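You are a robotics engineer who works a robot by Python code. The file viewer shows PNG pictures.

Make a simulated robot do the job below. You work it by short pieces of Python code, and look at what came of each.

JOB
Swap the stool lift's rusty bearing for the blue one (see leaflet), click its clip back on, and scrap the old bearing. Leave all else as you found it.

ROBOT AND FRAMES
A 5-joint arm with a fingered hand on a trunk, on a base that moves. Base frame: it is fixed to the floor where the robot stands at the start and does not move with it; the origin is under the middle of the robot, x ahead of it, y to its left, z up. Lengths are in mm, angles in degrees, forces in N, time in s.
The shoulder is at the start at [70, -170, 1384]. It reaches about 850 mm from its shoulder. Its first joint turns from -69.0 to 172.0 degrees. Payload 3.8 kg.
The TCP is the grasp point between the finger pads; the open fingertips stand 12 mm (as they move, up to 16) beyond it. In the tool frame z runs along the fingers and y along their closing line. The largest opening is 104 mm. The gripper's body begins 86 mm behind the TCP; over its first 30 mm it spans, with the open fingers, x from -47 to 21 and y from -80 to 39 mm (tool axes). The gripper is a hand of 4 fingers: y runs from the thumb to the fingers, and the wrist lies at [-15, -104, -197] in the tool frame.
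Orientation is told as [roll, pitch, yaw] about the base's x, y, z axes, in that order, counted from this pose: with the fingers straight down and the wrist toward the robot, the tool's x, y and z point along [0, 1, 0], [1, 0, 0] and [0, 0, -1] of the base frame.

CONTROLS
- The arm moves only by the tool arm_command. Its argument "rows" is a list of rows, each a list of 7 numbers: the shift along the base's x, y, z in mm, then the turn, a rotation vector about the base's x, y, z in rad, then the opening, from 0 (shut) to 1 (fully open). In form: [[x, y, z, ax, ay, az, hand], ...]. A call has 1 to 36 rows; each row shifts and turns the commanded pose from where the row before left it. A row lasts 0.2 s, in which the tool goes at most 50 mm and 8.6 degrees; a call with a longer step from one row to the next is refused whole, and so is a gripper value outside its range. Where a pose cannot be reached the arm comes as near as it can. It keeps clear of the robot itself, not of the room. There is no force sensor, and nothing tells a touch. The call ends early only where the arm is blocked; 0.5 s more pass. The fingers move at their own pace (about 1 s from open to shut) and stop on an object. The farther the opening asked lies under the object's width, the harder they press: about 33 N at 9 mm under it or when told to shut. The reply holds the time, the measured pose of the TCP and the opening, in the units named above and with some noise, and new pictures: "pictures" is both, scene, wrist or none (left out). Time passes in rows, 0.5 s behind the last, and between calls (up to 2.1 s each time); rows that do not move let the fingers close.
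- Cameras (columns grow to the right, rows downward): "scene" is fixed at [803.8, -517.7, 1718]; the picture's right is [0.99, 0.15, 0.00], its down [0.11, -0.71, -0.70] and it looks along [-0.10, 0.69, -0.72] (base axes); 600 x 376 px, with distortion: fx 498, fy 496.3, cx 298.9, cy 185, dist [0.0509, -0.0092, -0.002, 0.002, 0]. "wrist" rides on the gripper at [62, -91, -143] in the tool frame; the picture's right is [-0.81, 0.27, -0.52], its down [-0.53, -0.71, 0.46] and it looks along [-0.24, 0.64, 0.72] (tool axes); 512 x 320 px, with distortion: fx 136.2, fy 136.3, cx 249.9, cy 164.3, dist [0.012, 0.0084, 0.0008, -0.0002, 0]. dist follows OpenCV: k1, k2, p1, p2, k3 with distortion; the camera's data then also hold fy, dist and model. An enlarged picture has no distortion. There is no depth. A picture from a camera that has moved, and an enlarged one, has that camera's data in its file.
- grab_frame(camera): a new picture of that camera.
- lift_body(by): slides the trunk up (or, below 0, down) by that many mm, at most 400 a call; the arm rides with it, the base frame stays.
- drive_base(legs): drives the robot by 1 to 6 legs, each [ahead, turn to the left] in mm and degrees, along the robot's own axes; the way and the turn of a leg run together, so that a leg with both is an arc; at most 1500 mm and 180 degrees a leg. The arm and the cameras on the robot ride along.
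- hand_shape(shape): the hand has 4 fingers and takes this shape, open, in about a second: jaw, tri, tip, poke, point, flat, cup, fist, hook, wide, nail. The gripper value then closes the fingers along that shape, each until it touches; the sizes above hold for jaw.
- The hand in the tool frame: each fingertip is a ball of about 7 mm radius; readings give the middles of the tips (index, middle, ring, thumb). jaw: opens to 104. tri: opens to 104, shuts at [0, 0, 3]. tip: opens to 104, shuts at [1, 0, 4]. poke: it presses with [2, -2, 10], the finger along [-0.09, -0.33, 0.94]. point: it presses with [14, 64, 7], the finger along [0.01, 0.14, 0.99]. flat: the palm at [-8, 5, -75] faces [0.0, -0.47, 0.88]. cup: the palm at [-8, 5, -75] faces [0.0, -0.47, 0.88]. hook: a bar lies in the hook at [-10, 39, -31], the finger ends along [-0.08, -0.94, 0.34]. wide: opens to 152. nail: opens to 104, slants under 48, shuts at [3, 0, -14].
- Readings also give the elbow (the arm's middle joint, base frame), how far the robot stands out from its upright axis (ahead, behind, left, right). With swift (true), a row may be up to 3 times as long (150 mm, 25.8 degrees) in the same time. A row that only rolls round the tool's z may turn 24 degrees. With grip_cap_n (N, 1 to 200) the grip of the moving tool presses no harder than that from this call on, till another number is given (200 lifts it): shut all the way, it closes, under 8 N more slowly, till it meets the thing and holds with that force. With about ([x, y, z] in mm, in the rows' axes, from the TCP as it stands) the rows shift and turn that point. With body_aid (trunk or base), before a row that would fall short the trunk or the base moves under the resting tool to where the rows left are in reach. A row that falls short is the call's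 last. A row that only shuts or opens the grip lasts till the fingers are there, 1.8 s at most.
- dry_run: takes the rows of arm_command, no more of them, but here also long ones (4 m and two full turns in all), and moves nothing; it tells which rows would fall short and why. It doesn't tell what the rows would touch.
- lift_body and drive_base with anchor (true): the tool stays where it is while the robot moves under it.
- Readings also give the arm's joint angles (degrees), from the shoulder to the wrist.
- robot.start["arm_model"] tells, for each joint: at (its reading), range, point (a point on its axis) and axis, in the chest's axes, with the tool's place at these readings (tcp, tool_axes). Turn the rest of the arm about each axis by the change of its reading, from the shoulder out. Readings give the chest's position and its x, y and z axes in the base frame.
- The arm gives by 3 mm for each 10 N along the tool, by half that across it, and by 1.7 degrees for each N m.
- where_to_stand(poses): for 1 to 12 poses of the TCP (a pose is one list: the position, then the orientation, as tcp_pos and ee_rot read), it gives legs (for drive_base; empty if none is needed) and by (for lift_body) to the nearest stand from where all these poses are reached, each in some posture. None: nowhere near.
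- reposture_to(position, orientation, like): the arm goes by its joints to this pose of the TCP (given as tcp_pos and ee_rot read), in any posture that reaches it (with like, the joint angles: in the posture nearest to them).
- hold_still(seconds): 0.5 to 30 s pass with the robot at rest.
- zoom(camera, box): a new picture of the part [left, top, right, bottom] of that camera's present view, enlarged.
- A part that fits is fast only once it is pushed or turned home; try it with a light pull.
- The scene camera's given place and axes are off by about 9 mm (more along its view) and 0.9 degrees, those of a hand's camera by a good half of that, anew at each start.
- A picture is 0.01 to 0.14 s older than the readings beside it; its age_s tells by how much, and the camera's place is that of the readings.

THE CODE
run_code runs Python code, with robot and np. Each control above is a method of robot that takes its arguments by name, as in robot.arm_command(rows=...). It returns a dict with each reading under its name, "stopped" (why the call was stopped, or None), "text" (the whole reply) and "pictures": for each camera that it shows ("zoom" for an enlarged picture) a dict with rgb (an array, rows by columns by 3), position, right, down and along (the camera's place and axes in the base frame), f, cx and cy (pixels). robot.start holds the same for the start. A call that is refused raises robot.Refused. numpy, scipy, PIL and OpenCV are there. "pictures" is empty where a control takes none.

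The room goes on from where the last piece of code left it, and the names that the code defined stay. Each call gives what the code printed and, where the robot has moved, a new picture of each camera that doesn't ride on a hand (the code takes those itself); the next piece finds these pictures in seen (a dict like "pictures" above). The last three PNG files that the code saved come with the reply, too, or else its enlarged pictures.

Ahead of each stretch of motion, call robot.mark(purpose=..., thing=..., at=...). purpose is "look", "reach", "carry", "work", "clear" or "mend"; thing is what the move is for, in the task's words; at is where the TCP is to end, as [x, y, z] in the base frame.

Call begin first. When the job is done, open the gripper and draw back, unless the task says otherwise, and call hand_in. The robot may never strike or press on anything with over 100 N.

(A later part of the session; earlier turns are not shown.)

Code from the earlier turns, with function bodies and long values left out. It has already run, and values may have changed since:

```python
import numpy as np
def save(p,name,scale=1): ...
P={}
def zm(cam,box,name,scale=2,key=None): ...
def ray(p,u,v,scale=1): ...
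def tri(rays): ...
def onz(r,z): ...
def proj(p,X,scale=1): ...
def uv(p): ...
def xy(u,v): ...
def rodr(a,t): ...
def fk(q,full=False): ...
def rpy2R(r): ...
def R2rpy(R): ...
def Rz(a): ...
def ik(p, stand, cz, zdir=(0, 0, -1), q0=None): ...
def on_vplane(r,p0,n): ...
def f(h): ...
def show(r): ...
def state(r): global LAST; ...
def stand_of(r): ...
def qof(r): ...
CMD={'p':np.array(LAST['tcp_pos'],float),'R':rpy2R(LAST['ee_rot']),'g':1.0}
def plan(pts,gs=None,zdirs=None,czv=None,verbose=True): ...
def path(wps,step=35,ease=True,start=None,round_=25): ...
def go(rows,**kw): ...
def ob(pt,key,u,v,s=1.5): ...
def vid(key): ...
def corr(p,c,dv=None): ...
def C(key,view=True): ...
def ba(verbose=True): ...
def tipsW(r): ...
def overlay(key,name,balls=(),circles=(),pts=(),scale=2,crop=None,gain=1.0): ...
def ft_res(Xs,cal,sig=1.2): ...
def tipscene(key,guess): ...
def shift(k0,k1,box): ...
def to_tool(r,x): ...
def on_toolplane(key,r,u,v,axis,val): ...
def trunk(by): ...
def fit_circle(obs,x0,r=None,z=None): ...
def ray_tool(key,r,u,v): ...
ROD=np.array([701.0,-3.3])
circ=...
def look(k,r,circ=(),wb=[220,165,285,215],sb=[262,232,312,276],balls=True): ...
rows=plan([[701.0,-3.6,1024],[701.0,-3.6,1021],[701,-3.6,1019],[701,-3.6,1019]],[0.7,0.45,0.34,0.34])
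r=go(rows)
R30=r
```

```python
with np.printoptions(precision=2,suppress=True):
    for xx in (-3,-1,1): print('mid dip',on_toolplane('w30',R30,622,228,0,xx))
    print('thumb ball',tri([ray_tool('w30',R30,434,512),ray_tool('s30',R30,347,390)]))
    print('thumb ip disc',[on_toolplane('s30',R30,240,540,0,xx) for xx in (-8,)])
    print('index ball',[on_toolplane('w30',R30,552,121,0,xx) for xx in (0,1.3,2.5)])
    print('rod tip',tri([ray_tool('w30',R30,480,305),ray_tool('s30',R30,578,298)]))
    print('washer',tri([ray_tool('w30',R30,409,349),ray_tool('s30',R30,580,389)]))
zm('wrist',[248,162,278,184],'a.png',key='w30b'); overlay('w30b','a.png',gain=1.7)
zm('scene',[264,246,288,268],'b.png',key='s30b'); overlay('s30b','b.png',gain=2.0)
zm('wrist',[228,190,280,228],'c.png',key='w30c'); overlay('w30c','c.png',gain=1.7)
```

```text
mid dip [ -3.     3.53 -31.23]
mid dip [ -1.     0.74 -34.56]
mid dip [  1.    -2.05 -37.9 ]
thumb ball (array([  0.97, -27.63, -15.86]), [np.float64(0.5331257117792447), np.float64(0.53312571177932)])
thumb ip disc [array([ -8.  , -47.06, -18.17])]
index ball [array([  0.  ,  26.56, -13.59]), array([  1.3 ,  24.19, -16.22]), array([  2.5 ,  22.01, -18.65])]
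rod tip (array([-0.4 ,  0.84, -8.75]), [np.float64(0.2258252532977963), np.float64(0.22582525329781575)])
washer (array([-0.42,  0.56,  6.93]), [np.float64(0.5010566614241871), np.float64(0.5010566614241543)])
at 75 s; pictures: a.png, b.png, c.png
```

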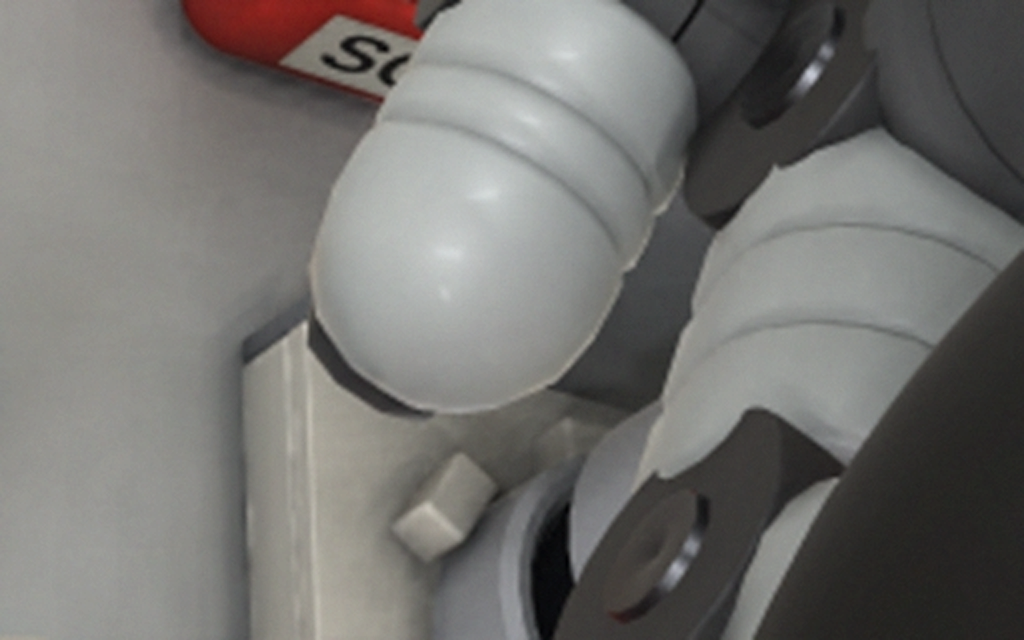

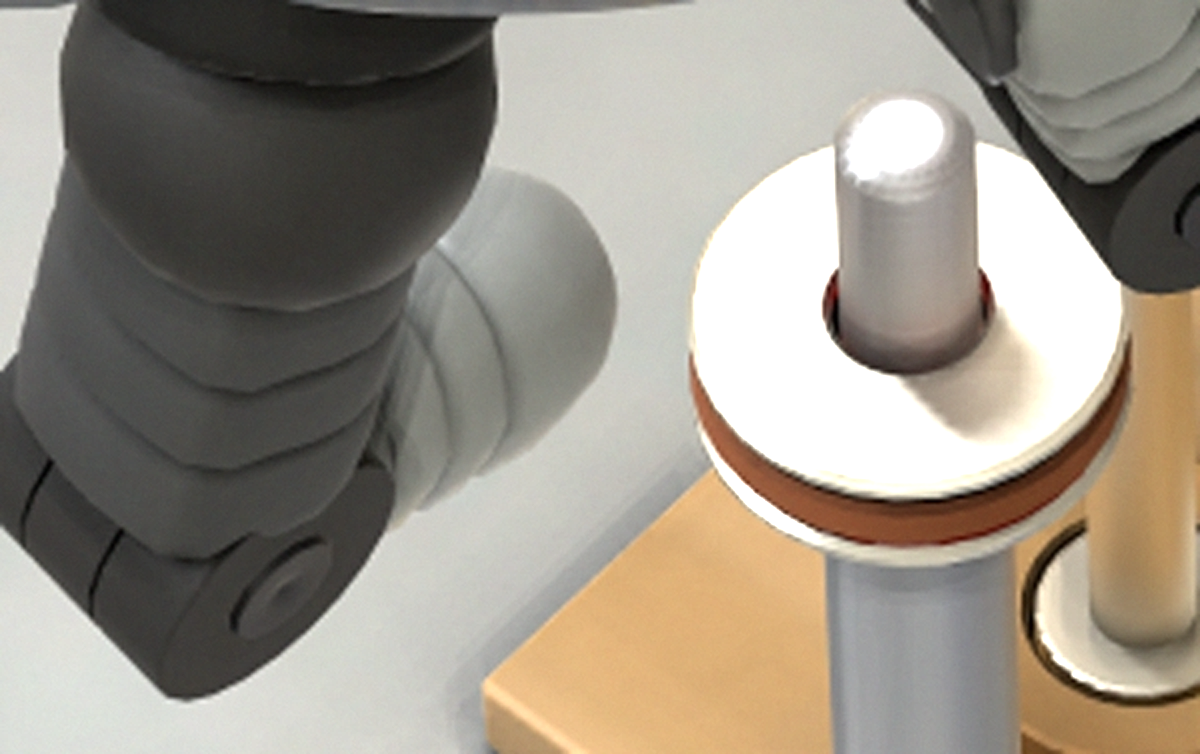

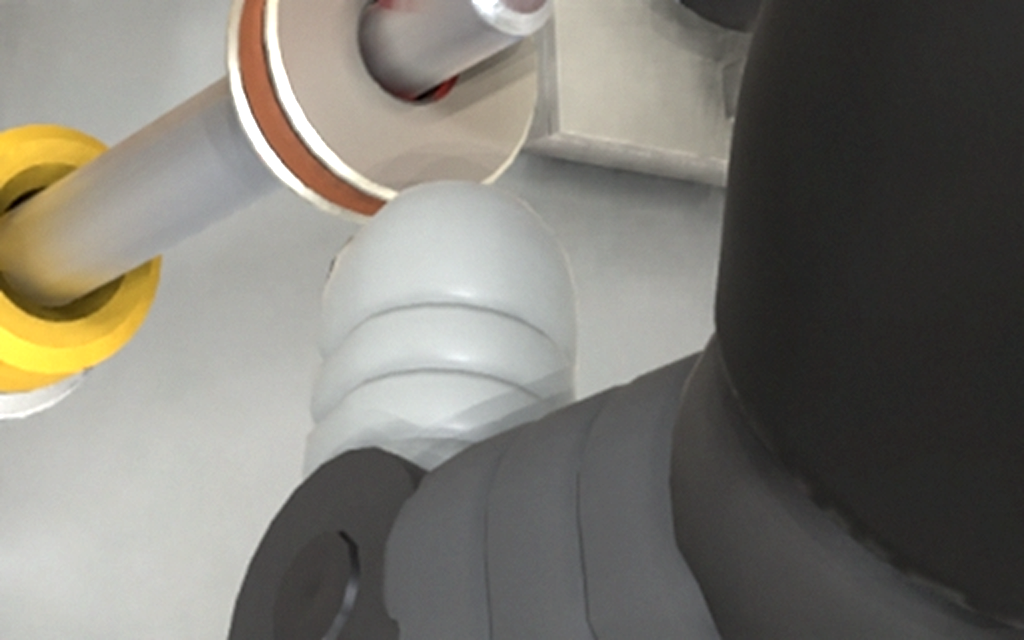

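```python
rows=plan([[703.0,-4.0,1014],[703.5,-4.1,1008.5],[703.5,-4.1,1005.2],[703.5,-4.1,1004.3],[703.5,-4.1,1004.3]],[0.32,0.3,0.28,0.28,0.28])
r=go(rows); R31=r
look('31',r,circ,wb=[235,155,300,205]); print(tipsW(r))
```

```text
rows 5 ik worst 0.0 end q [  8.8  11.9 117.3 -91.   19.9] yaw 48.1 max step 5.5 max turn 0.3
cmd [ 703.5   -4.1 1004.3] [ 0.   0.  48.1] | meas [701.9, -3.4, 1004.5] [0.3, 0.0, 48.0] w 29.0 chest z 1384.2 t 76.4 stopped None
tips [[2.3, 22.6, -12.9], [-9.0, -3.9, -46.5], [-25.4, -6.4, -56.0], [2.2, -23.0, -15.1]] ["joints allow a turn about the tool's z of: [0.0, 0.0]"]
[[ 715.4   14.9 1017.4]
 [ 706.2  -12.5 1051. ]
 [ 716.7  -25.3 1060.4]
 [ 684.9  -19.1 1019.6]]
at 76 s; pictures: scene, a.png, b.png
```

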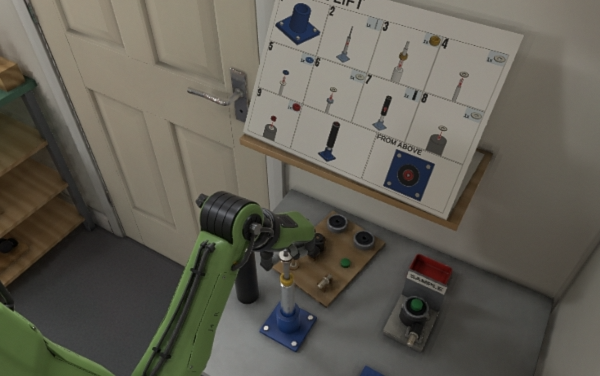

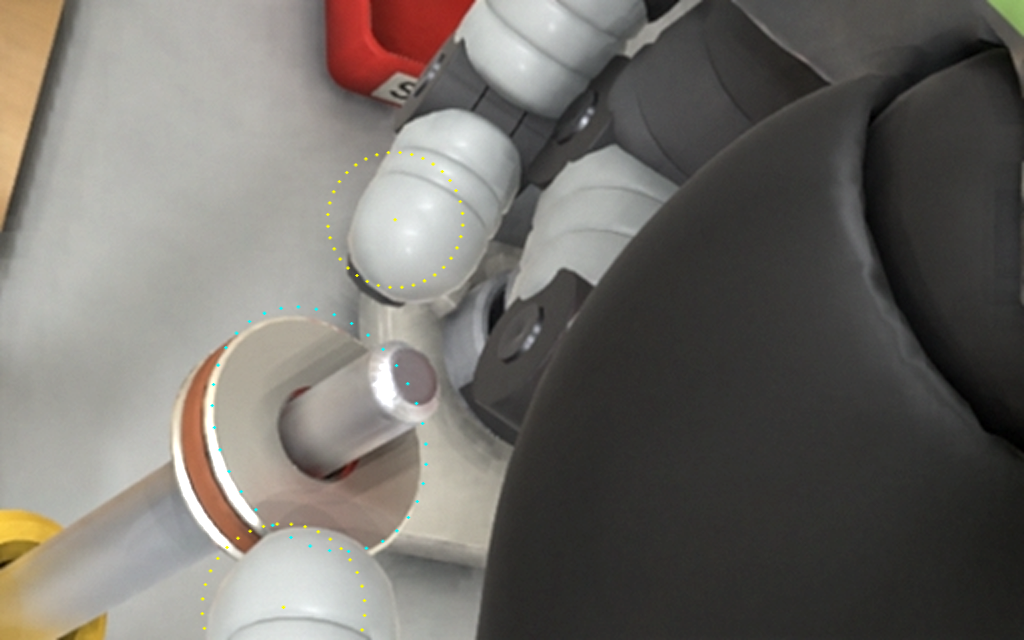

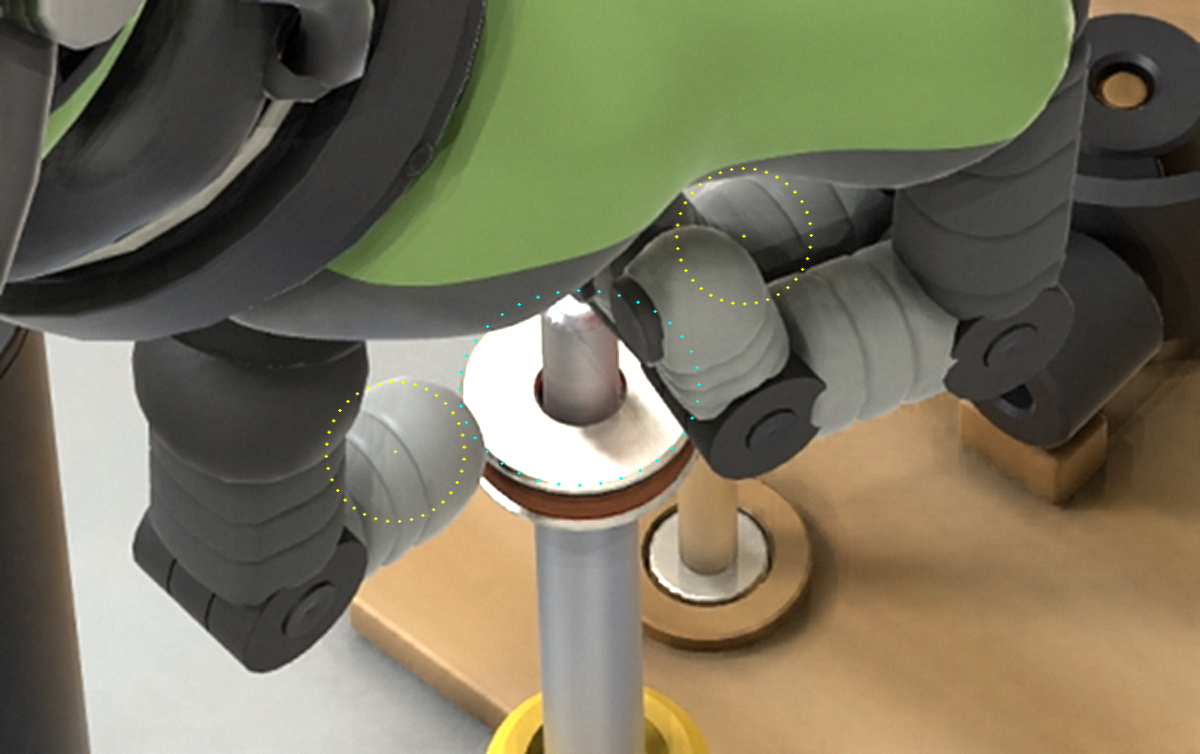

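```python
with np.printoptions(precision=2,suppress=True):
    print('thumb ball',tri([ray_tool('w31',R31,303,618),ray_tool('s31',R31,408,452)]))
    print('index ball',[on_toolplane('w31',R31,417,234,0,xx) for xx in (1,1.5,2,2.5)])
    print('washer',tri([ray_tool('w31',R31,317,432),ray_tool('s31',R31,580,389)]))
    print('rod tip',tri([ray_tool('w31',R31,414,376),ray_tool('s31',R31,578,298)]))
    print('nail ends',[on_toolplane('w31',R31,a,b,2,zz) for zz in (-7,-8,-9) for a,b in [(348,272),(400,304)]])
```

```text
thumb ball (array([  0.52, -23.01, -16.12]), [np.float64(0.44325202930158475), np.float64(0.44325202930156443)])
index ball [array([  1.  ,  19.72, -16.27]), array([  1.5 ,  18.83, -17.3 ]), array([  2.  ,  17.94, -18.32]), array([  2.5 ,  17.05, -19.35])]
washer (array([ 0.74, -0.68, -7.44]), [np.float64(0.29937288765231057), np.float64(0.29937288765223063)])
rod tip (array([  0.53,  -0.65, -23.37]), [np.float64(0.15000520559167846), np.float64(0.1500052055916538)])
nail ends [array([ 2.83, 18.08, -7.  ]), array([-4.02, 18.32, -7.  ]), array([ 3.27, 17.28, -8.  ]), array([-3.53, 17.52, -8.  ]), array([ 3.71, 16.49, -9.  ]), array([-3.04, 16.72, -9.  ])]
at 76 s; pictures: none, as the robot has not moved
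```

```python
rows=plan([[703.4,-4.2,1002.2],[703.4,-4.2,1002.2],[703.4,-4.2,1002.2]],[0.28,0.28,0.28])
r=go(rows); R32=r
look('32',r,[],wb=[235,155,300,205],balls=False)
sw=shift('w31','w32',(175,330,440,500)); print(sw)
with np.printoptions(precision=2,suppress=True):
    print('washer',tri([ray_tool('w32',R32,317+sw[0],432+sw[1]),ray_tool('s32',R32,580,389)]))
print('hand shift in scene',shift('s31','s32',(330,90,620,290)))
```

```text
rows 3 ik worst 0.0 end q [  8.6  11.9 117.1 -90.6  19.8] yaw 48.2 max step 2.1 max turn 0.1
cmd [ 703.4   -4.2 1002.2] [ 0.   0.  48.2] | meas [702.9, -2.8, 1001.6] [0.4, 0.0, 48.0] w 29.0 chest z 1384.2 t 77.2 stopped None
tips [[2.1, 22.1, -14.8], [-9.0, -3.9, -46.5], [-25.2, -7.4, -54.8], [0.9, -22.0, -15.5]] ["joints allow a turn about the tool's z of: [0.0, 0.0]"]
(20, -12, 0.97)
washer (array([ 1.53, -1.48, -9.6 ]), [np.float64(0.3022062840129116), np.float64(0.3022062840128872)])
hand shift in scene (-6, 20, 1.0)
at 77 s; pictures: scene, a.png, b.png
```

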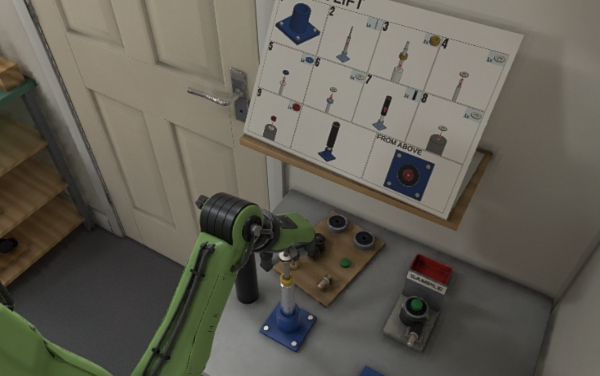

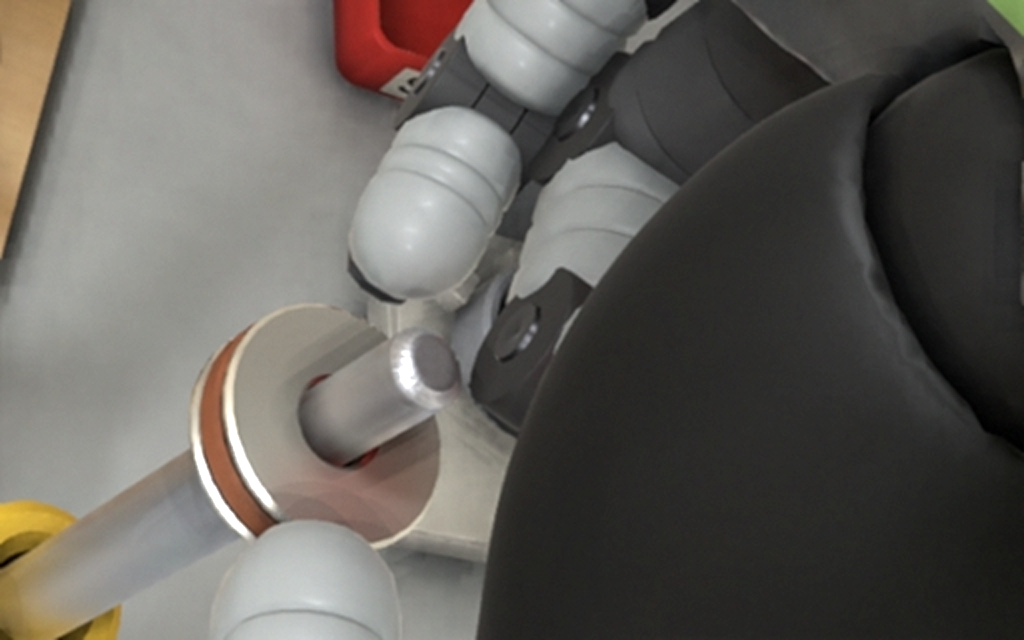

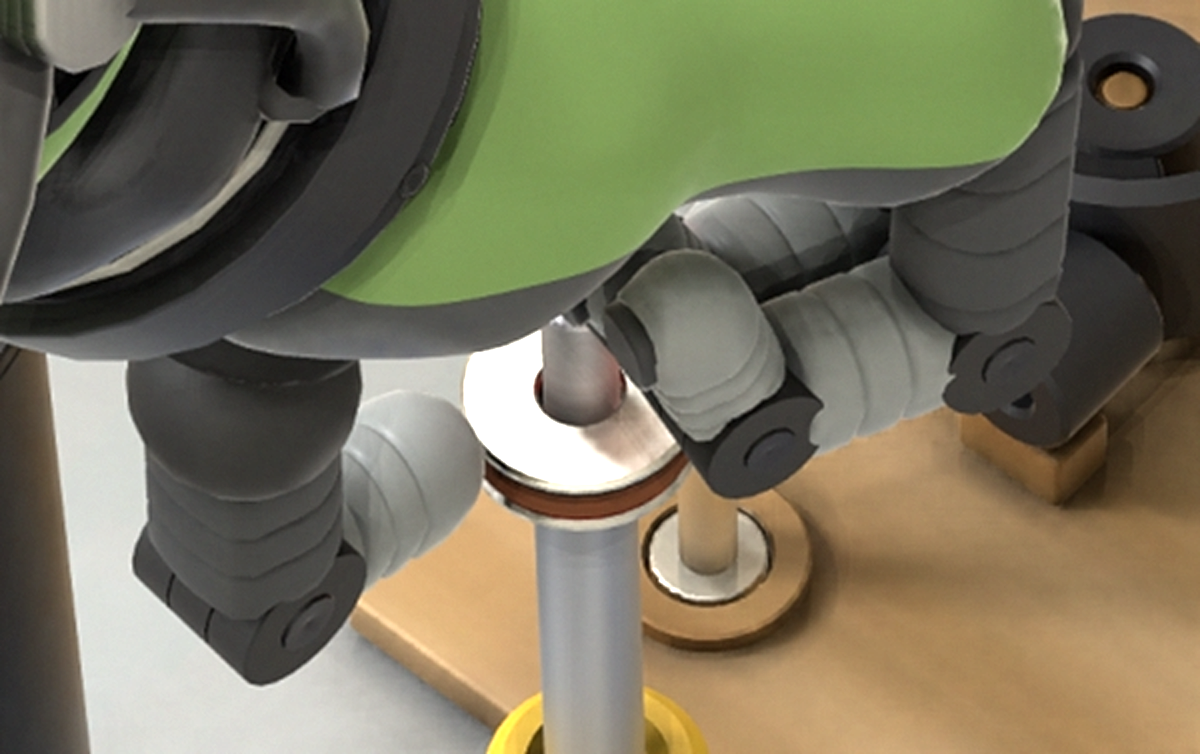

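```python
rows=plan([[703.4,-4.2,1002.2]]*3,[0.06]*3)
r=go(rows,grip_cap_n=4); R33=r
zm('wrist',[235,155,300,205],'c.png',key='w33'); overlay('w33','c.png',gain=1.4); zm('scene',[262,232,312,276],'b.png',key='s33')
robot.mark(purpose='carry',thing='upper washer',at=[1030,-190,772])
rows=plan([[703.3,-4.2,z] for z in (1004,1006.5,1009,1010)])
r=go(rows); R34=r
look('34',r,[],wb=[235,155,300,205],balls=False)
```

```text
rows 3 ik worst 0.0 end q [  8.6  11.9 117.1 -90.6  19.9] yaw 48.2 max step 0.0 max turn 0.0
cmd [ 703.4   -4.2 1002.2] [ 0.   0.  48.2] | meas [702.4, -2.0, 1003.6] [0.4, 0.0, 48.0] w 16.9 chest z 1384.6 t 79.8 stopped None
tips [[3.4, 14.8, -12.8], [-9.7, -3.3, -56.1], [-24.2, -5.4, -62.2], [2.1, -17.7, -15.3]] ["joints allow a turn about the tool's z of: [0.0, 0.0]"]
rows 4 ik worst 0.0 end q [  9.2  11.9 118.  -92.1  19.8] yaw 48.1 max step 2.5 max turn 0.1
cmd [ 703.3   -4.2 1010. ] [ 0.   0.  48.1] | meas [702.7, -2.6, 1009.8] [0.3, 0.0, 48.0] w 16.5 chest z 1384.6 t 80.8 stopped None
tips [[3.4, 14.8, -12.8], [-9.7, -3.3, -56.1], [-24.2, -5.4, -62.2], [2.1, -17.7, -15.3]] ["joints allow a turn about the tool's z of: [0.0, 0.0]"]
at 81 s; pictures: scene, c.png, a.png, b.png
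```

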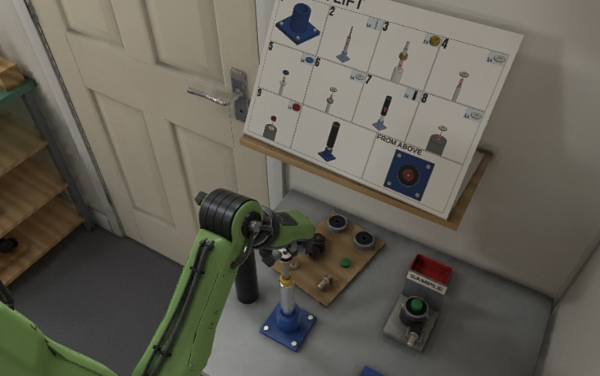

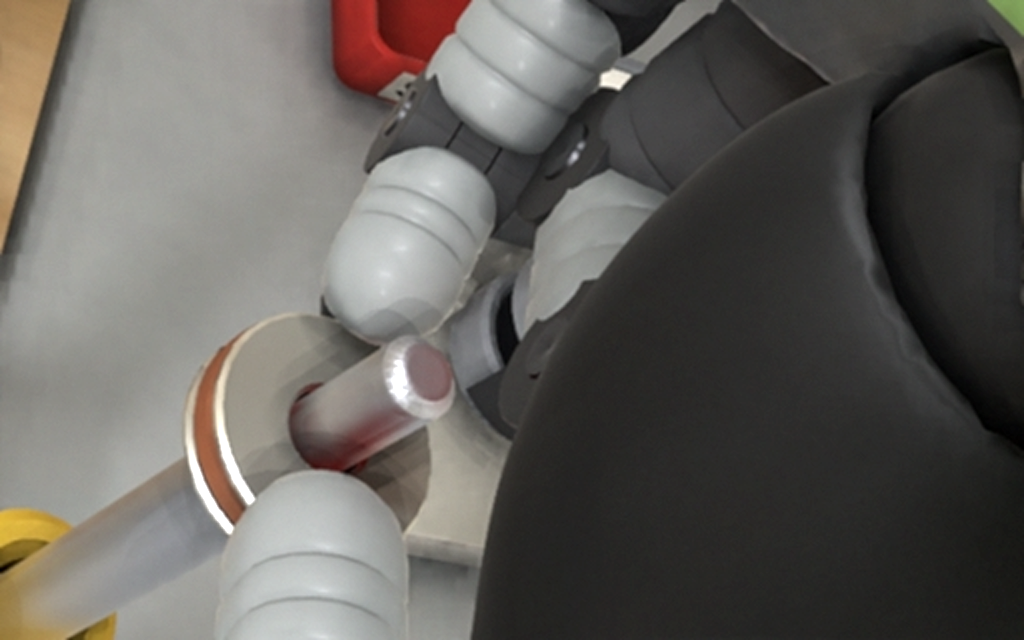

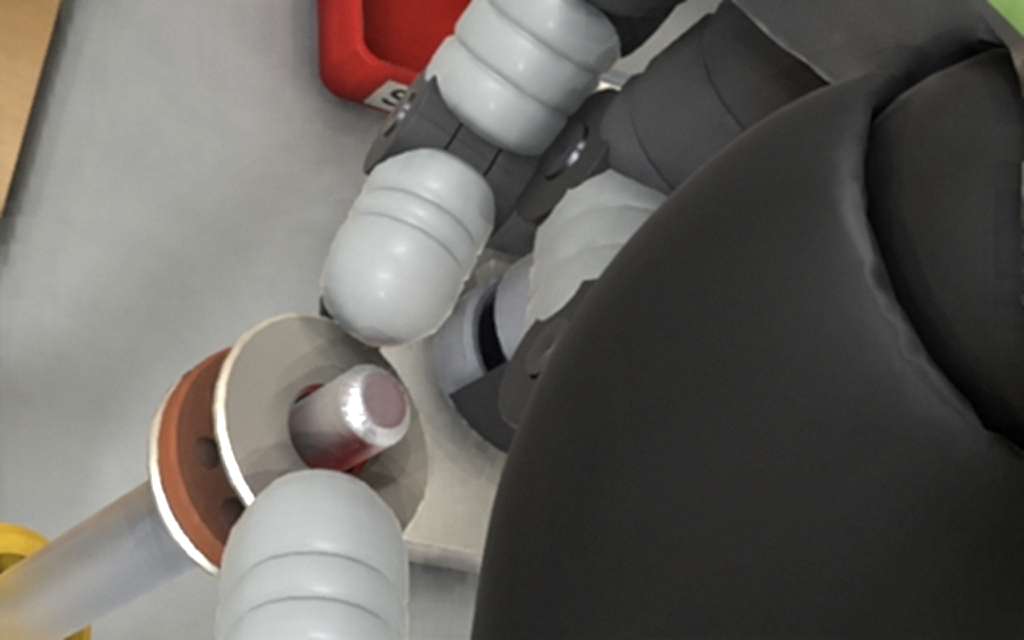

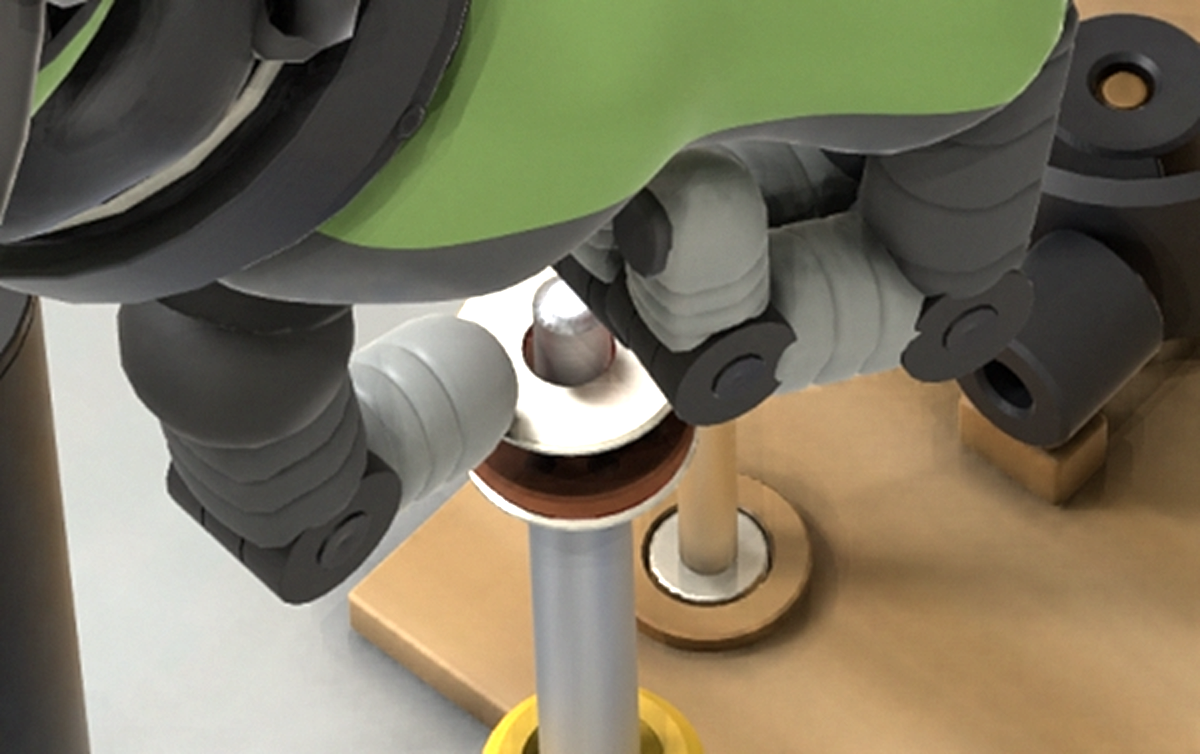

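```python
WS=xy(335,70); print(WS)
p1=[np.array([703.7,-4.3,z]) for z in (1013,1018,1024)]
mid=0.35*np.array([703.7,-4.3])+0.65*WS
pts=p1+path([[703.7,-4.3,1042],[*mid,1020],[*WS,930],[*WS,765]],step=36,round_=30,start=p1[-1])
print(np.array(pts))
rows=plan(pts); d=robot.dry_run(rows=rows)['text']; print(d)
if 'would fall short' not in d:
    r=go(rows); R35=r
    zm('wrist',[235,155,300,205],'a.png',key='w35'); overlay('w35','a.png',gain=1.4)
    zm('scene',[262,232,312,276],'b.png',key='s35')
    g=robot.grab_frame(camera='wrist')['pictures']['wrist']; save(g,'c.png',2); P['w35f']=g
```

```text
[ 790.  -144.4]
[[ 703.7   -4.3 1013. ]
 [ 703.7   -4.3 1018. ]
 [ 703.7   -4.3 1024. ]
 [ 703.9   -4.7 1036.3]
 [ 715.6  -23.6 1037.3]
 [ 733.6  -52.9 1030.3]
 [ 751.5  -81.9 1021.9]
 [ 766.  -105.4 1000.9]
 [ 776.1 -121.8  971.5]
 [ 785.5 -137.1  941.3]
 [ 789.9 -144.2  907.3]
 [ 790.  -144.4  872.2]
 [ 790.  -144.4  837. ]
 [ 790.  -144.4  801.9]
 [ 790.  -144.4  777.3]
 [ 790.  -144.4  765. ]]
rows 16 ik worst 0.0 end q [ -9.5  23.3  81.5 -41.3  40.4] yaw 35.9 max step 35.1 max turn 8.3
every row is in reach
fingertips at the last pose, as now bent (base frame): [[800.0, -132.0, 778.0], [792.0, -153.0, 820.0], [799.0, -167.0, 827.0], [774.0, -152.0, 780.0]]
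cmd [ 790.  -144.4  765. ] [ 0.   0.  35.9] | meas [786.2, -144.6, 765.8] [0.2, 0.2, 35.8] w 15.9 chest z 1384.6 t 84.5 stopped None
tips [[3.2, 15.5, -14.0], [-9.7, -3.7, -55.6], [-25.3, -6.0, -63.2], [3.3, -17.6, -14.1]] ["joints allow a turn about the tool's z of: [0.0, 0.0]"]
at 84 s; pictures: scene, a.png, b.png, c.png
```

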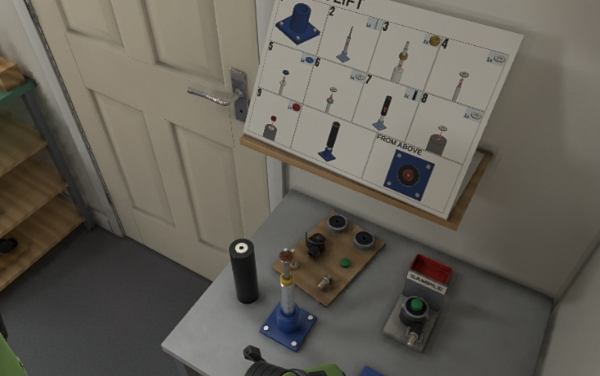

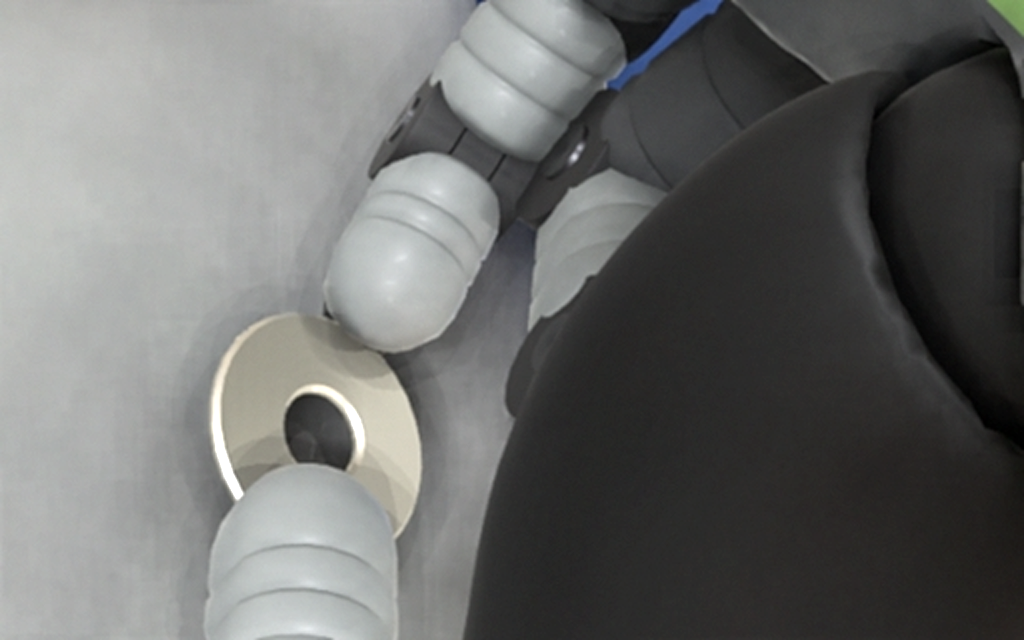

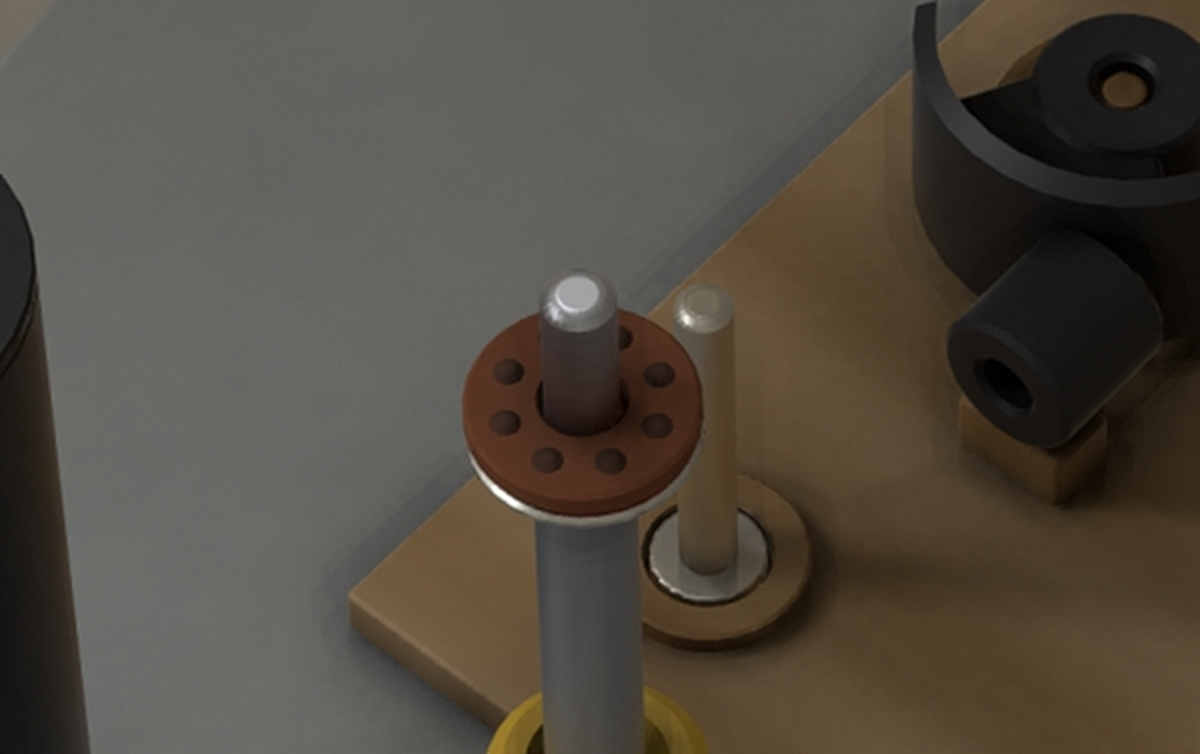

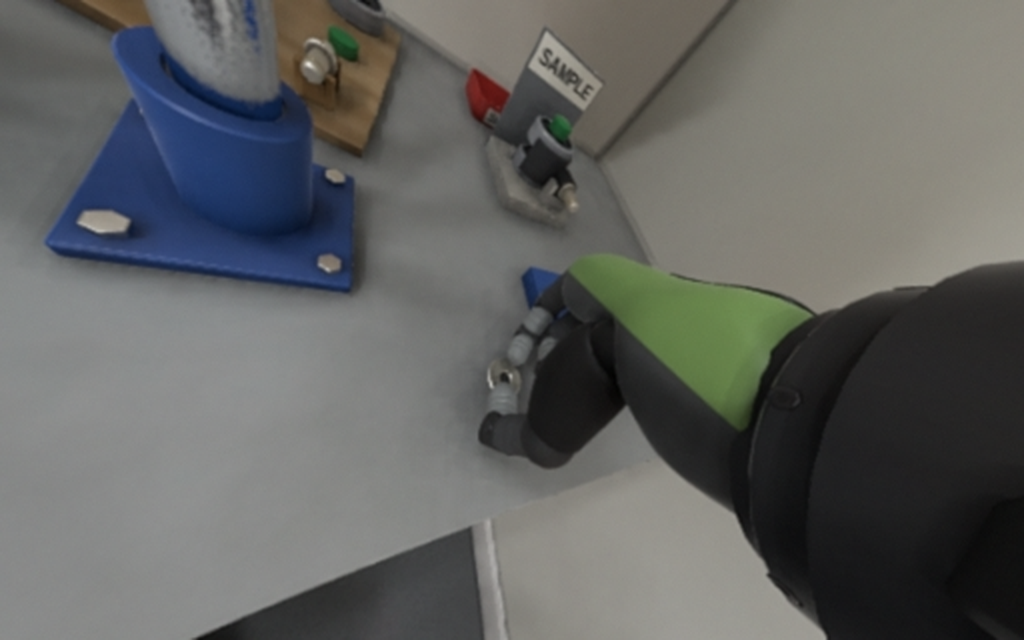

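```python
zm('wrist',[20,60,190,160],'c.png',key='w35b')
rows=plan([[*WS,z] for z in (759,755,753,752)])
r=go(rows); R36=r
zm('wrist',[235,155,300,205],'a.png',key='w36'); overlay('w36','a.png',gain=1.2)
print(shift('w35','w36',(205,310,425,470)))
```

```text
rows 4 ik worst 0.0 end q [ -8.5  22.5  77.9 -38.3  39. ] yaw 36.7 max step 6.0 max turn 0.4
cmd [ 790.  -144.4  752. ] [ 0.   0.  36.7] | meas [789.7, -143.0, 754.0] [0.0, 0.0, 36.8] w 16.0 chest z 1384.7 t 85.4 stopped None
tips [[3.2, 15.5, -14.0], [-9.7, -3.7, -55.6], [-25.3, -6.0, -63.2], [3.5, -17.4, -15.0]] ["joints allow a turn about the tool's z of: [0.0, 0.0]"]
(4, -3, 0.91)
at 85 s; pictures: scene, c.png, a.png
```

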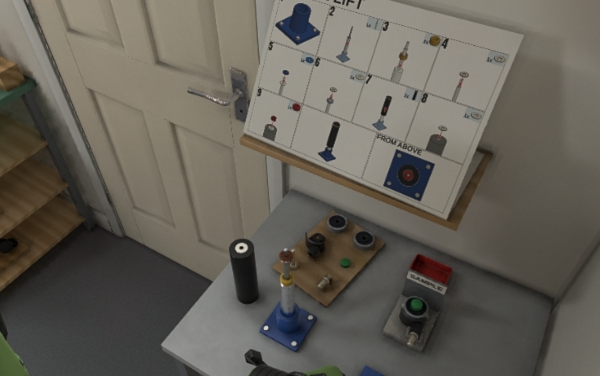

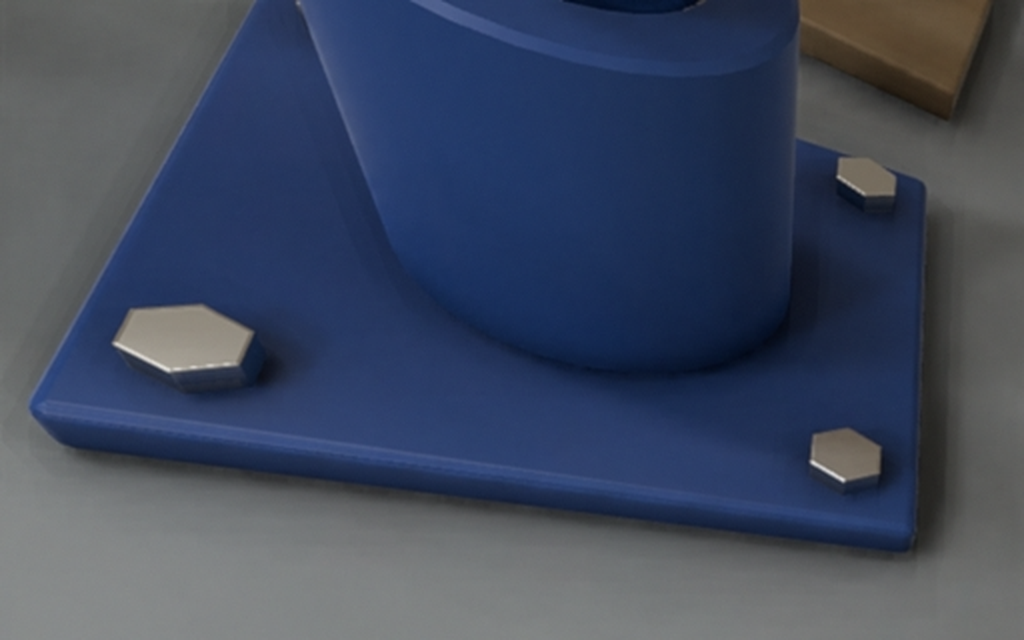

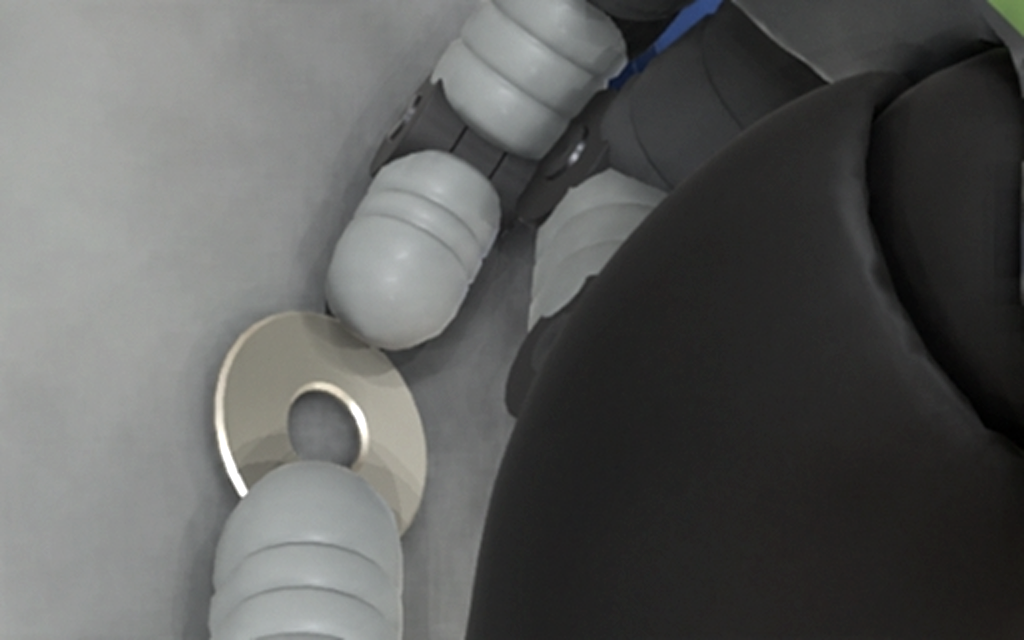

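```python
robot.mark(purpose='clear',thing='upper washer',at=[*map(float,WS),790])
rows=plan([[*WS,753.2],[*WS,753.2],[*WS,762],[*WS,785]],[0.06,0.3,0.3,0.3])
r=go(rows); R37=r
zm('wrist',[215,165,280,215],'c.png',key='w37')
robot.mark(purpose='reach',thing='rusty bearing',at=[703.4,-4.2,1000.5])
mid=0.35*np.array([703.7,-4.3])+0.65*WS
pts=path([[*WS,930],[*mid,1020],[703.6,-4.3,1044],[703.6,-4.3,1010]],step=36,round_=30)+[np.array([703.6,-4.3,z]) for z in (1004,1001,1000.6)]
rows=plan(pts,0.29); d=robot.dry_run(rows=rows)['text']; print(d)
if 'would fall short' not in d:
    r=go(rows); R38=r
    look('38',r,[([*ROD,1011.0],12.35)],wb=[235,155,300,205],balls=False)
```

```text
rows 4 ik worst 0.0 end q [-10.6  24.5  86.5 -45.9  42.7] yaw 34.5 max step 23.0 max turn 1.6
cmd [ 790.  -144.4  785. ] [-0.   0.  34.5] | meas [790.8, -143.5, 783.5] [0.0, 0.1, 34.6] w 32.1 chest z 1384.6 t 87.6 stopped None
tips [[1.9, 23.9, -13.7], [-8.4, -3.4, -47.8], [-25.0, -7.4, -54.6], [3.5, -23.9, -14.1]] ["joints allow a turn about the tool's z of: [0.0, 0.0]"]
rows 16 ik worst 0.0 end q [  8.3  11.8 117.1 -90.2  19.7] yaw 48.4 max step 34.5 max turn 8.0
every row is in reach
fingertips at the last pose, as now bent (base frame): [[717.0, 15.0, 1015.0], [708.0, -12.0, 1048.0], [717.0, -25.0, 1056.0], [686.0, -20.0, 1016.0]]
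cmd [ 703.6   -4.3 1000.6] [ 0.   0.  48.4] | meas [702.0, -3.3, 1000.6] [0.1, 0.0, 48.5] w 31.6 chest z 1384.6 t 91.2 stopped None
tips [[1.9, 23.9, -13.7], [-8.4, -3.4, -47.8], [-25.0, -7.4, -54.6], [2.0, -22.7, -14.3]] ["joints allow a turn about the tool's z of: [0.0, 0.0]"]
at 91 s; pictures: scene, c.png, a.png, b.png
```

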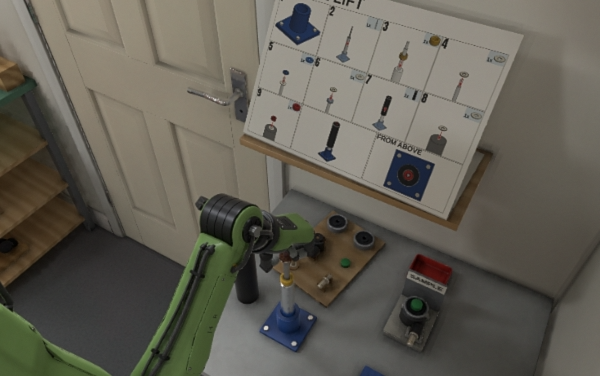

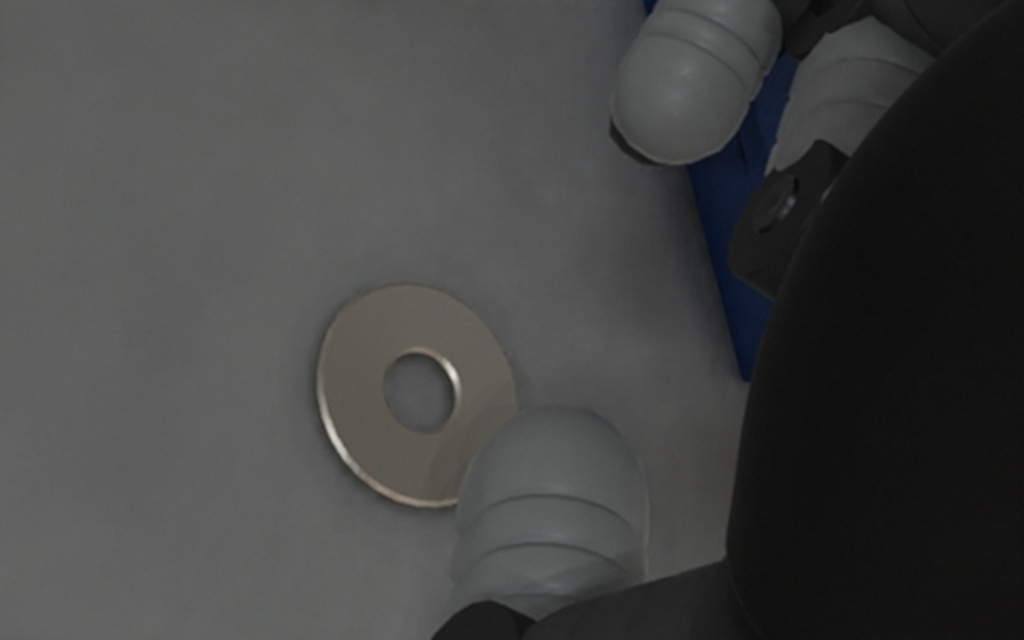

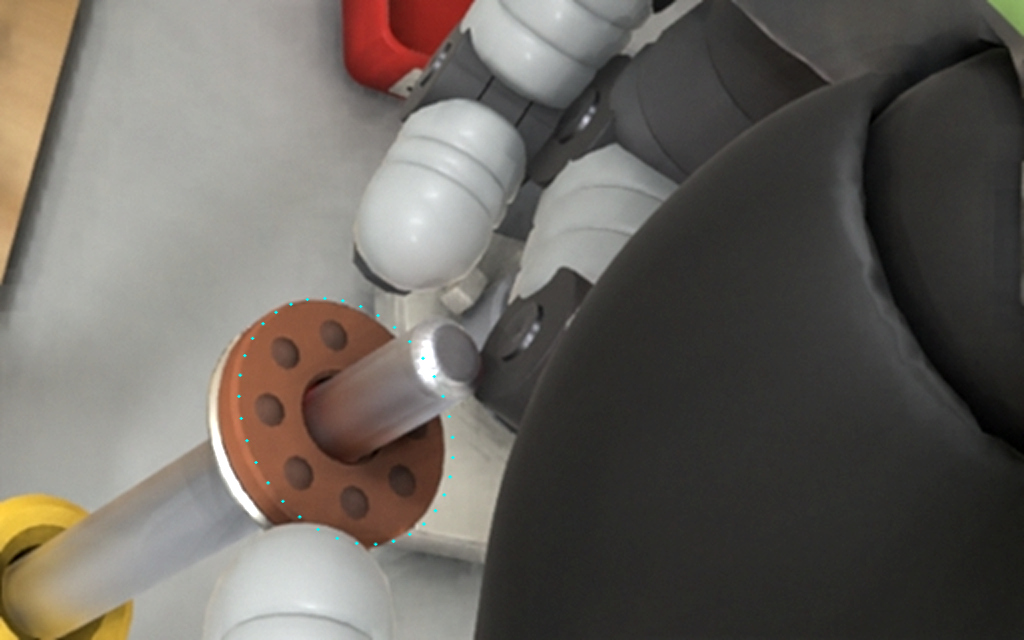

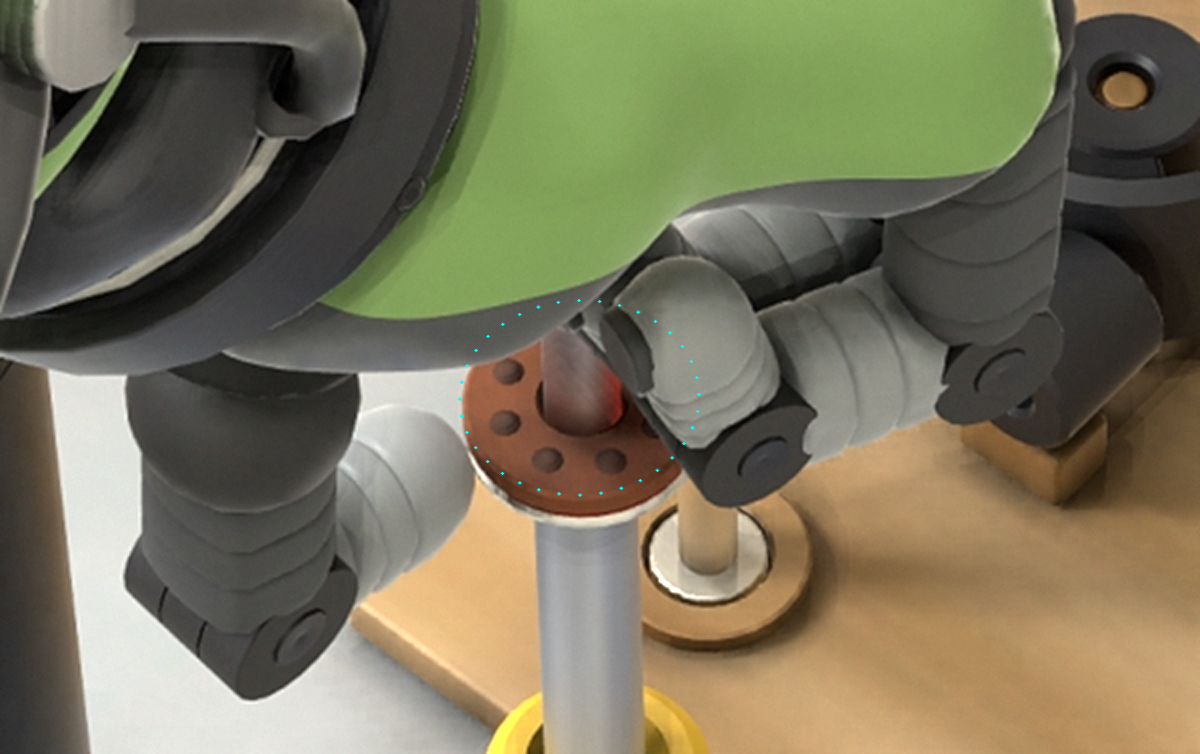

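```python
with np.printoptions(precision=2,suppress=True):
    b,e=tri([ray_tool('w38',R38,340,419),ray_tool('s38',R38,582,398)]); print('bearing top',b,e)
    print(tri([ray_tool('w38',R38,299,472),ray_tool('s38',R38,505,423)]),tri([ray_tool('w38',R38,353,502),ray_tool('s38',R38,547,460)]))
    print('washer on table',onz(ray(C('w37'),422,389,2),761.7),tri([ray(C('w37'),422,389,2),ray(C('w36'),328,425,2)]))
if -10.6<b[2]<-8.6:
    rows=plan([[703.6,-4.3,1000.6]]*3,[0.06]*3)
    r=go(rows,grip_cap_n=4); R39=r
    zm('wrist',[235,155,300,205],'c.png',key='w39'); overlay('w39','c.png',gain=1.4)
    robot.mark(purpose='carry',thing='rusty bearing',at=[1075,-180,771])
    rows=plan([[703.7,-4.3,z] for z in (1002.5,1005,1008,1009)])
    r=go(rows); R40=r
    look('40',r,[],wb=[235,155,300,205],balls=False)
```

```text
bearing top [ 1.03 -0.32 -9.13] [np.float64(0.2335886876549033), np.float64(0.23358868765488944)]
(array([ 3.58, -8.28, -9.43]), [np.float64(0.0001807375867412299), np.float64(0.00018073758674419703)]) (array([-2.78, -7.86, -9.3 ]), [np.float64(0.054626422781084), np.float64(0.05462642278103064)])
washer on table [ 786.38 -143.35  761.7 ] (array([ 780.19, -142.5 ,  770.87]), [np.float64(0.864244649790996), np.float64(0.8642446497909493)])
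rows 3 ik worst 0.0 end q [  8.3  11.8 117.  -90.2  19.7] yaw 48.3 max step 0.0 max turn 0.0
cmd [ 703.6   -4.3 1000.6] [-0.   0.  48.3] | meas [702.1, -3.2, 1000.9] [0.2, 0.0, 48.5] w 18.9 chest z 1384.6 t 92.4 stopped None
tips [[3.3, 16.9, -14.1], [-9.5, -3.4, -53.8], [-25.5, -6.0, -62.5], [2.1, -17.1, -14.8]] ["joints allow a turn about the tool's z of: [0.0, 0.0]"]
rows 4 ik worst 0.0 end q [  9.1  12.  118.  -91.9  19.9] yaw 48.0 max step 3.0 max turn 0.1
cmd [ 703.7   -4.3 1009. ] [-0.  0. 48.] | meas [701.6, -3.3, 1008.8] [0.1, 0.1, 48.3] w 18.8 chest z 1384.6 t 93.5 stopped None
tips [[3.3, 16.9, -14.1], [-9.5, -3.1, -54.7], [-25.5, -6.0, -62.5], [2.1, -17.1, -14.8]] ["joints allow a turn about the tool's z of: [0.0, 0.0]"]
at 94 s; pictures: scene, c.png, a.png, b.png
```

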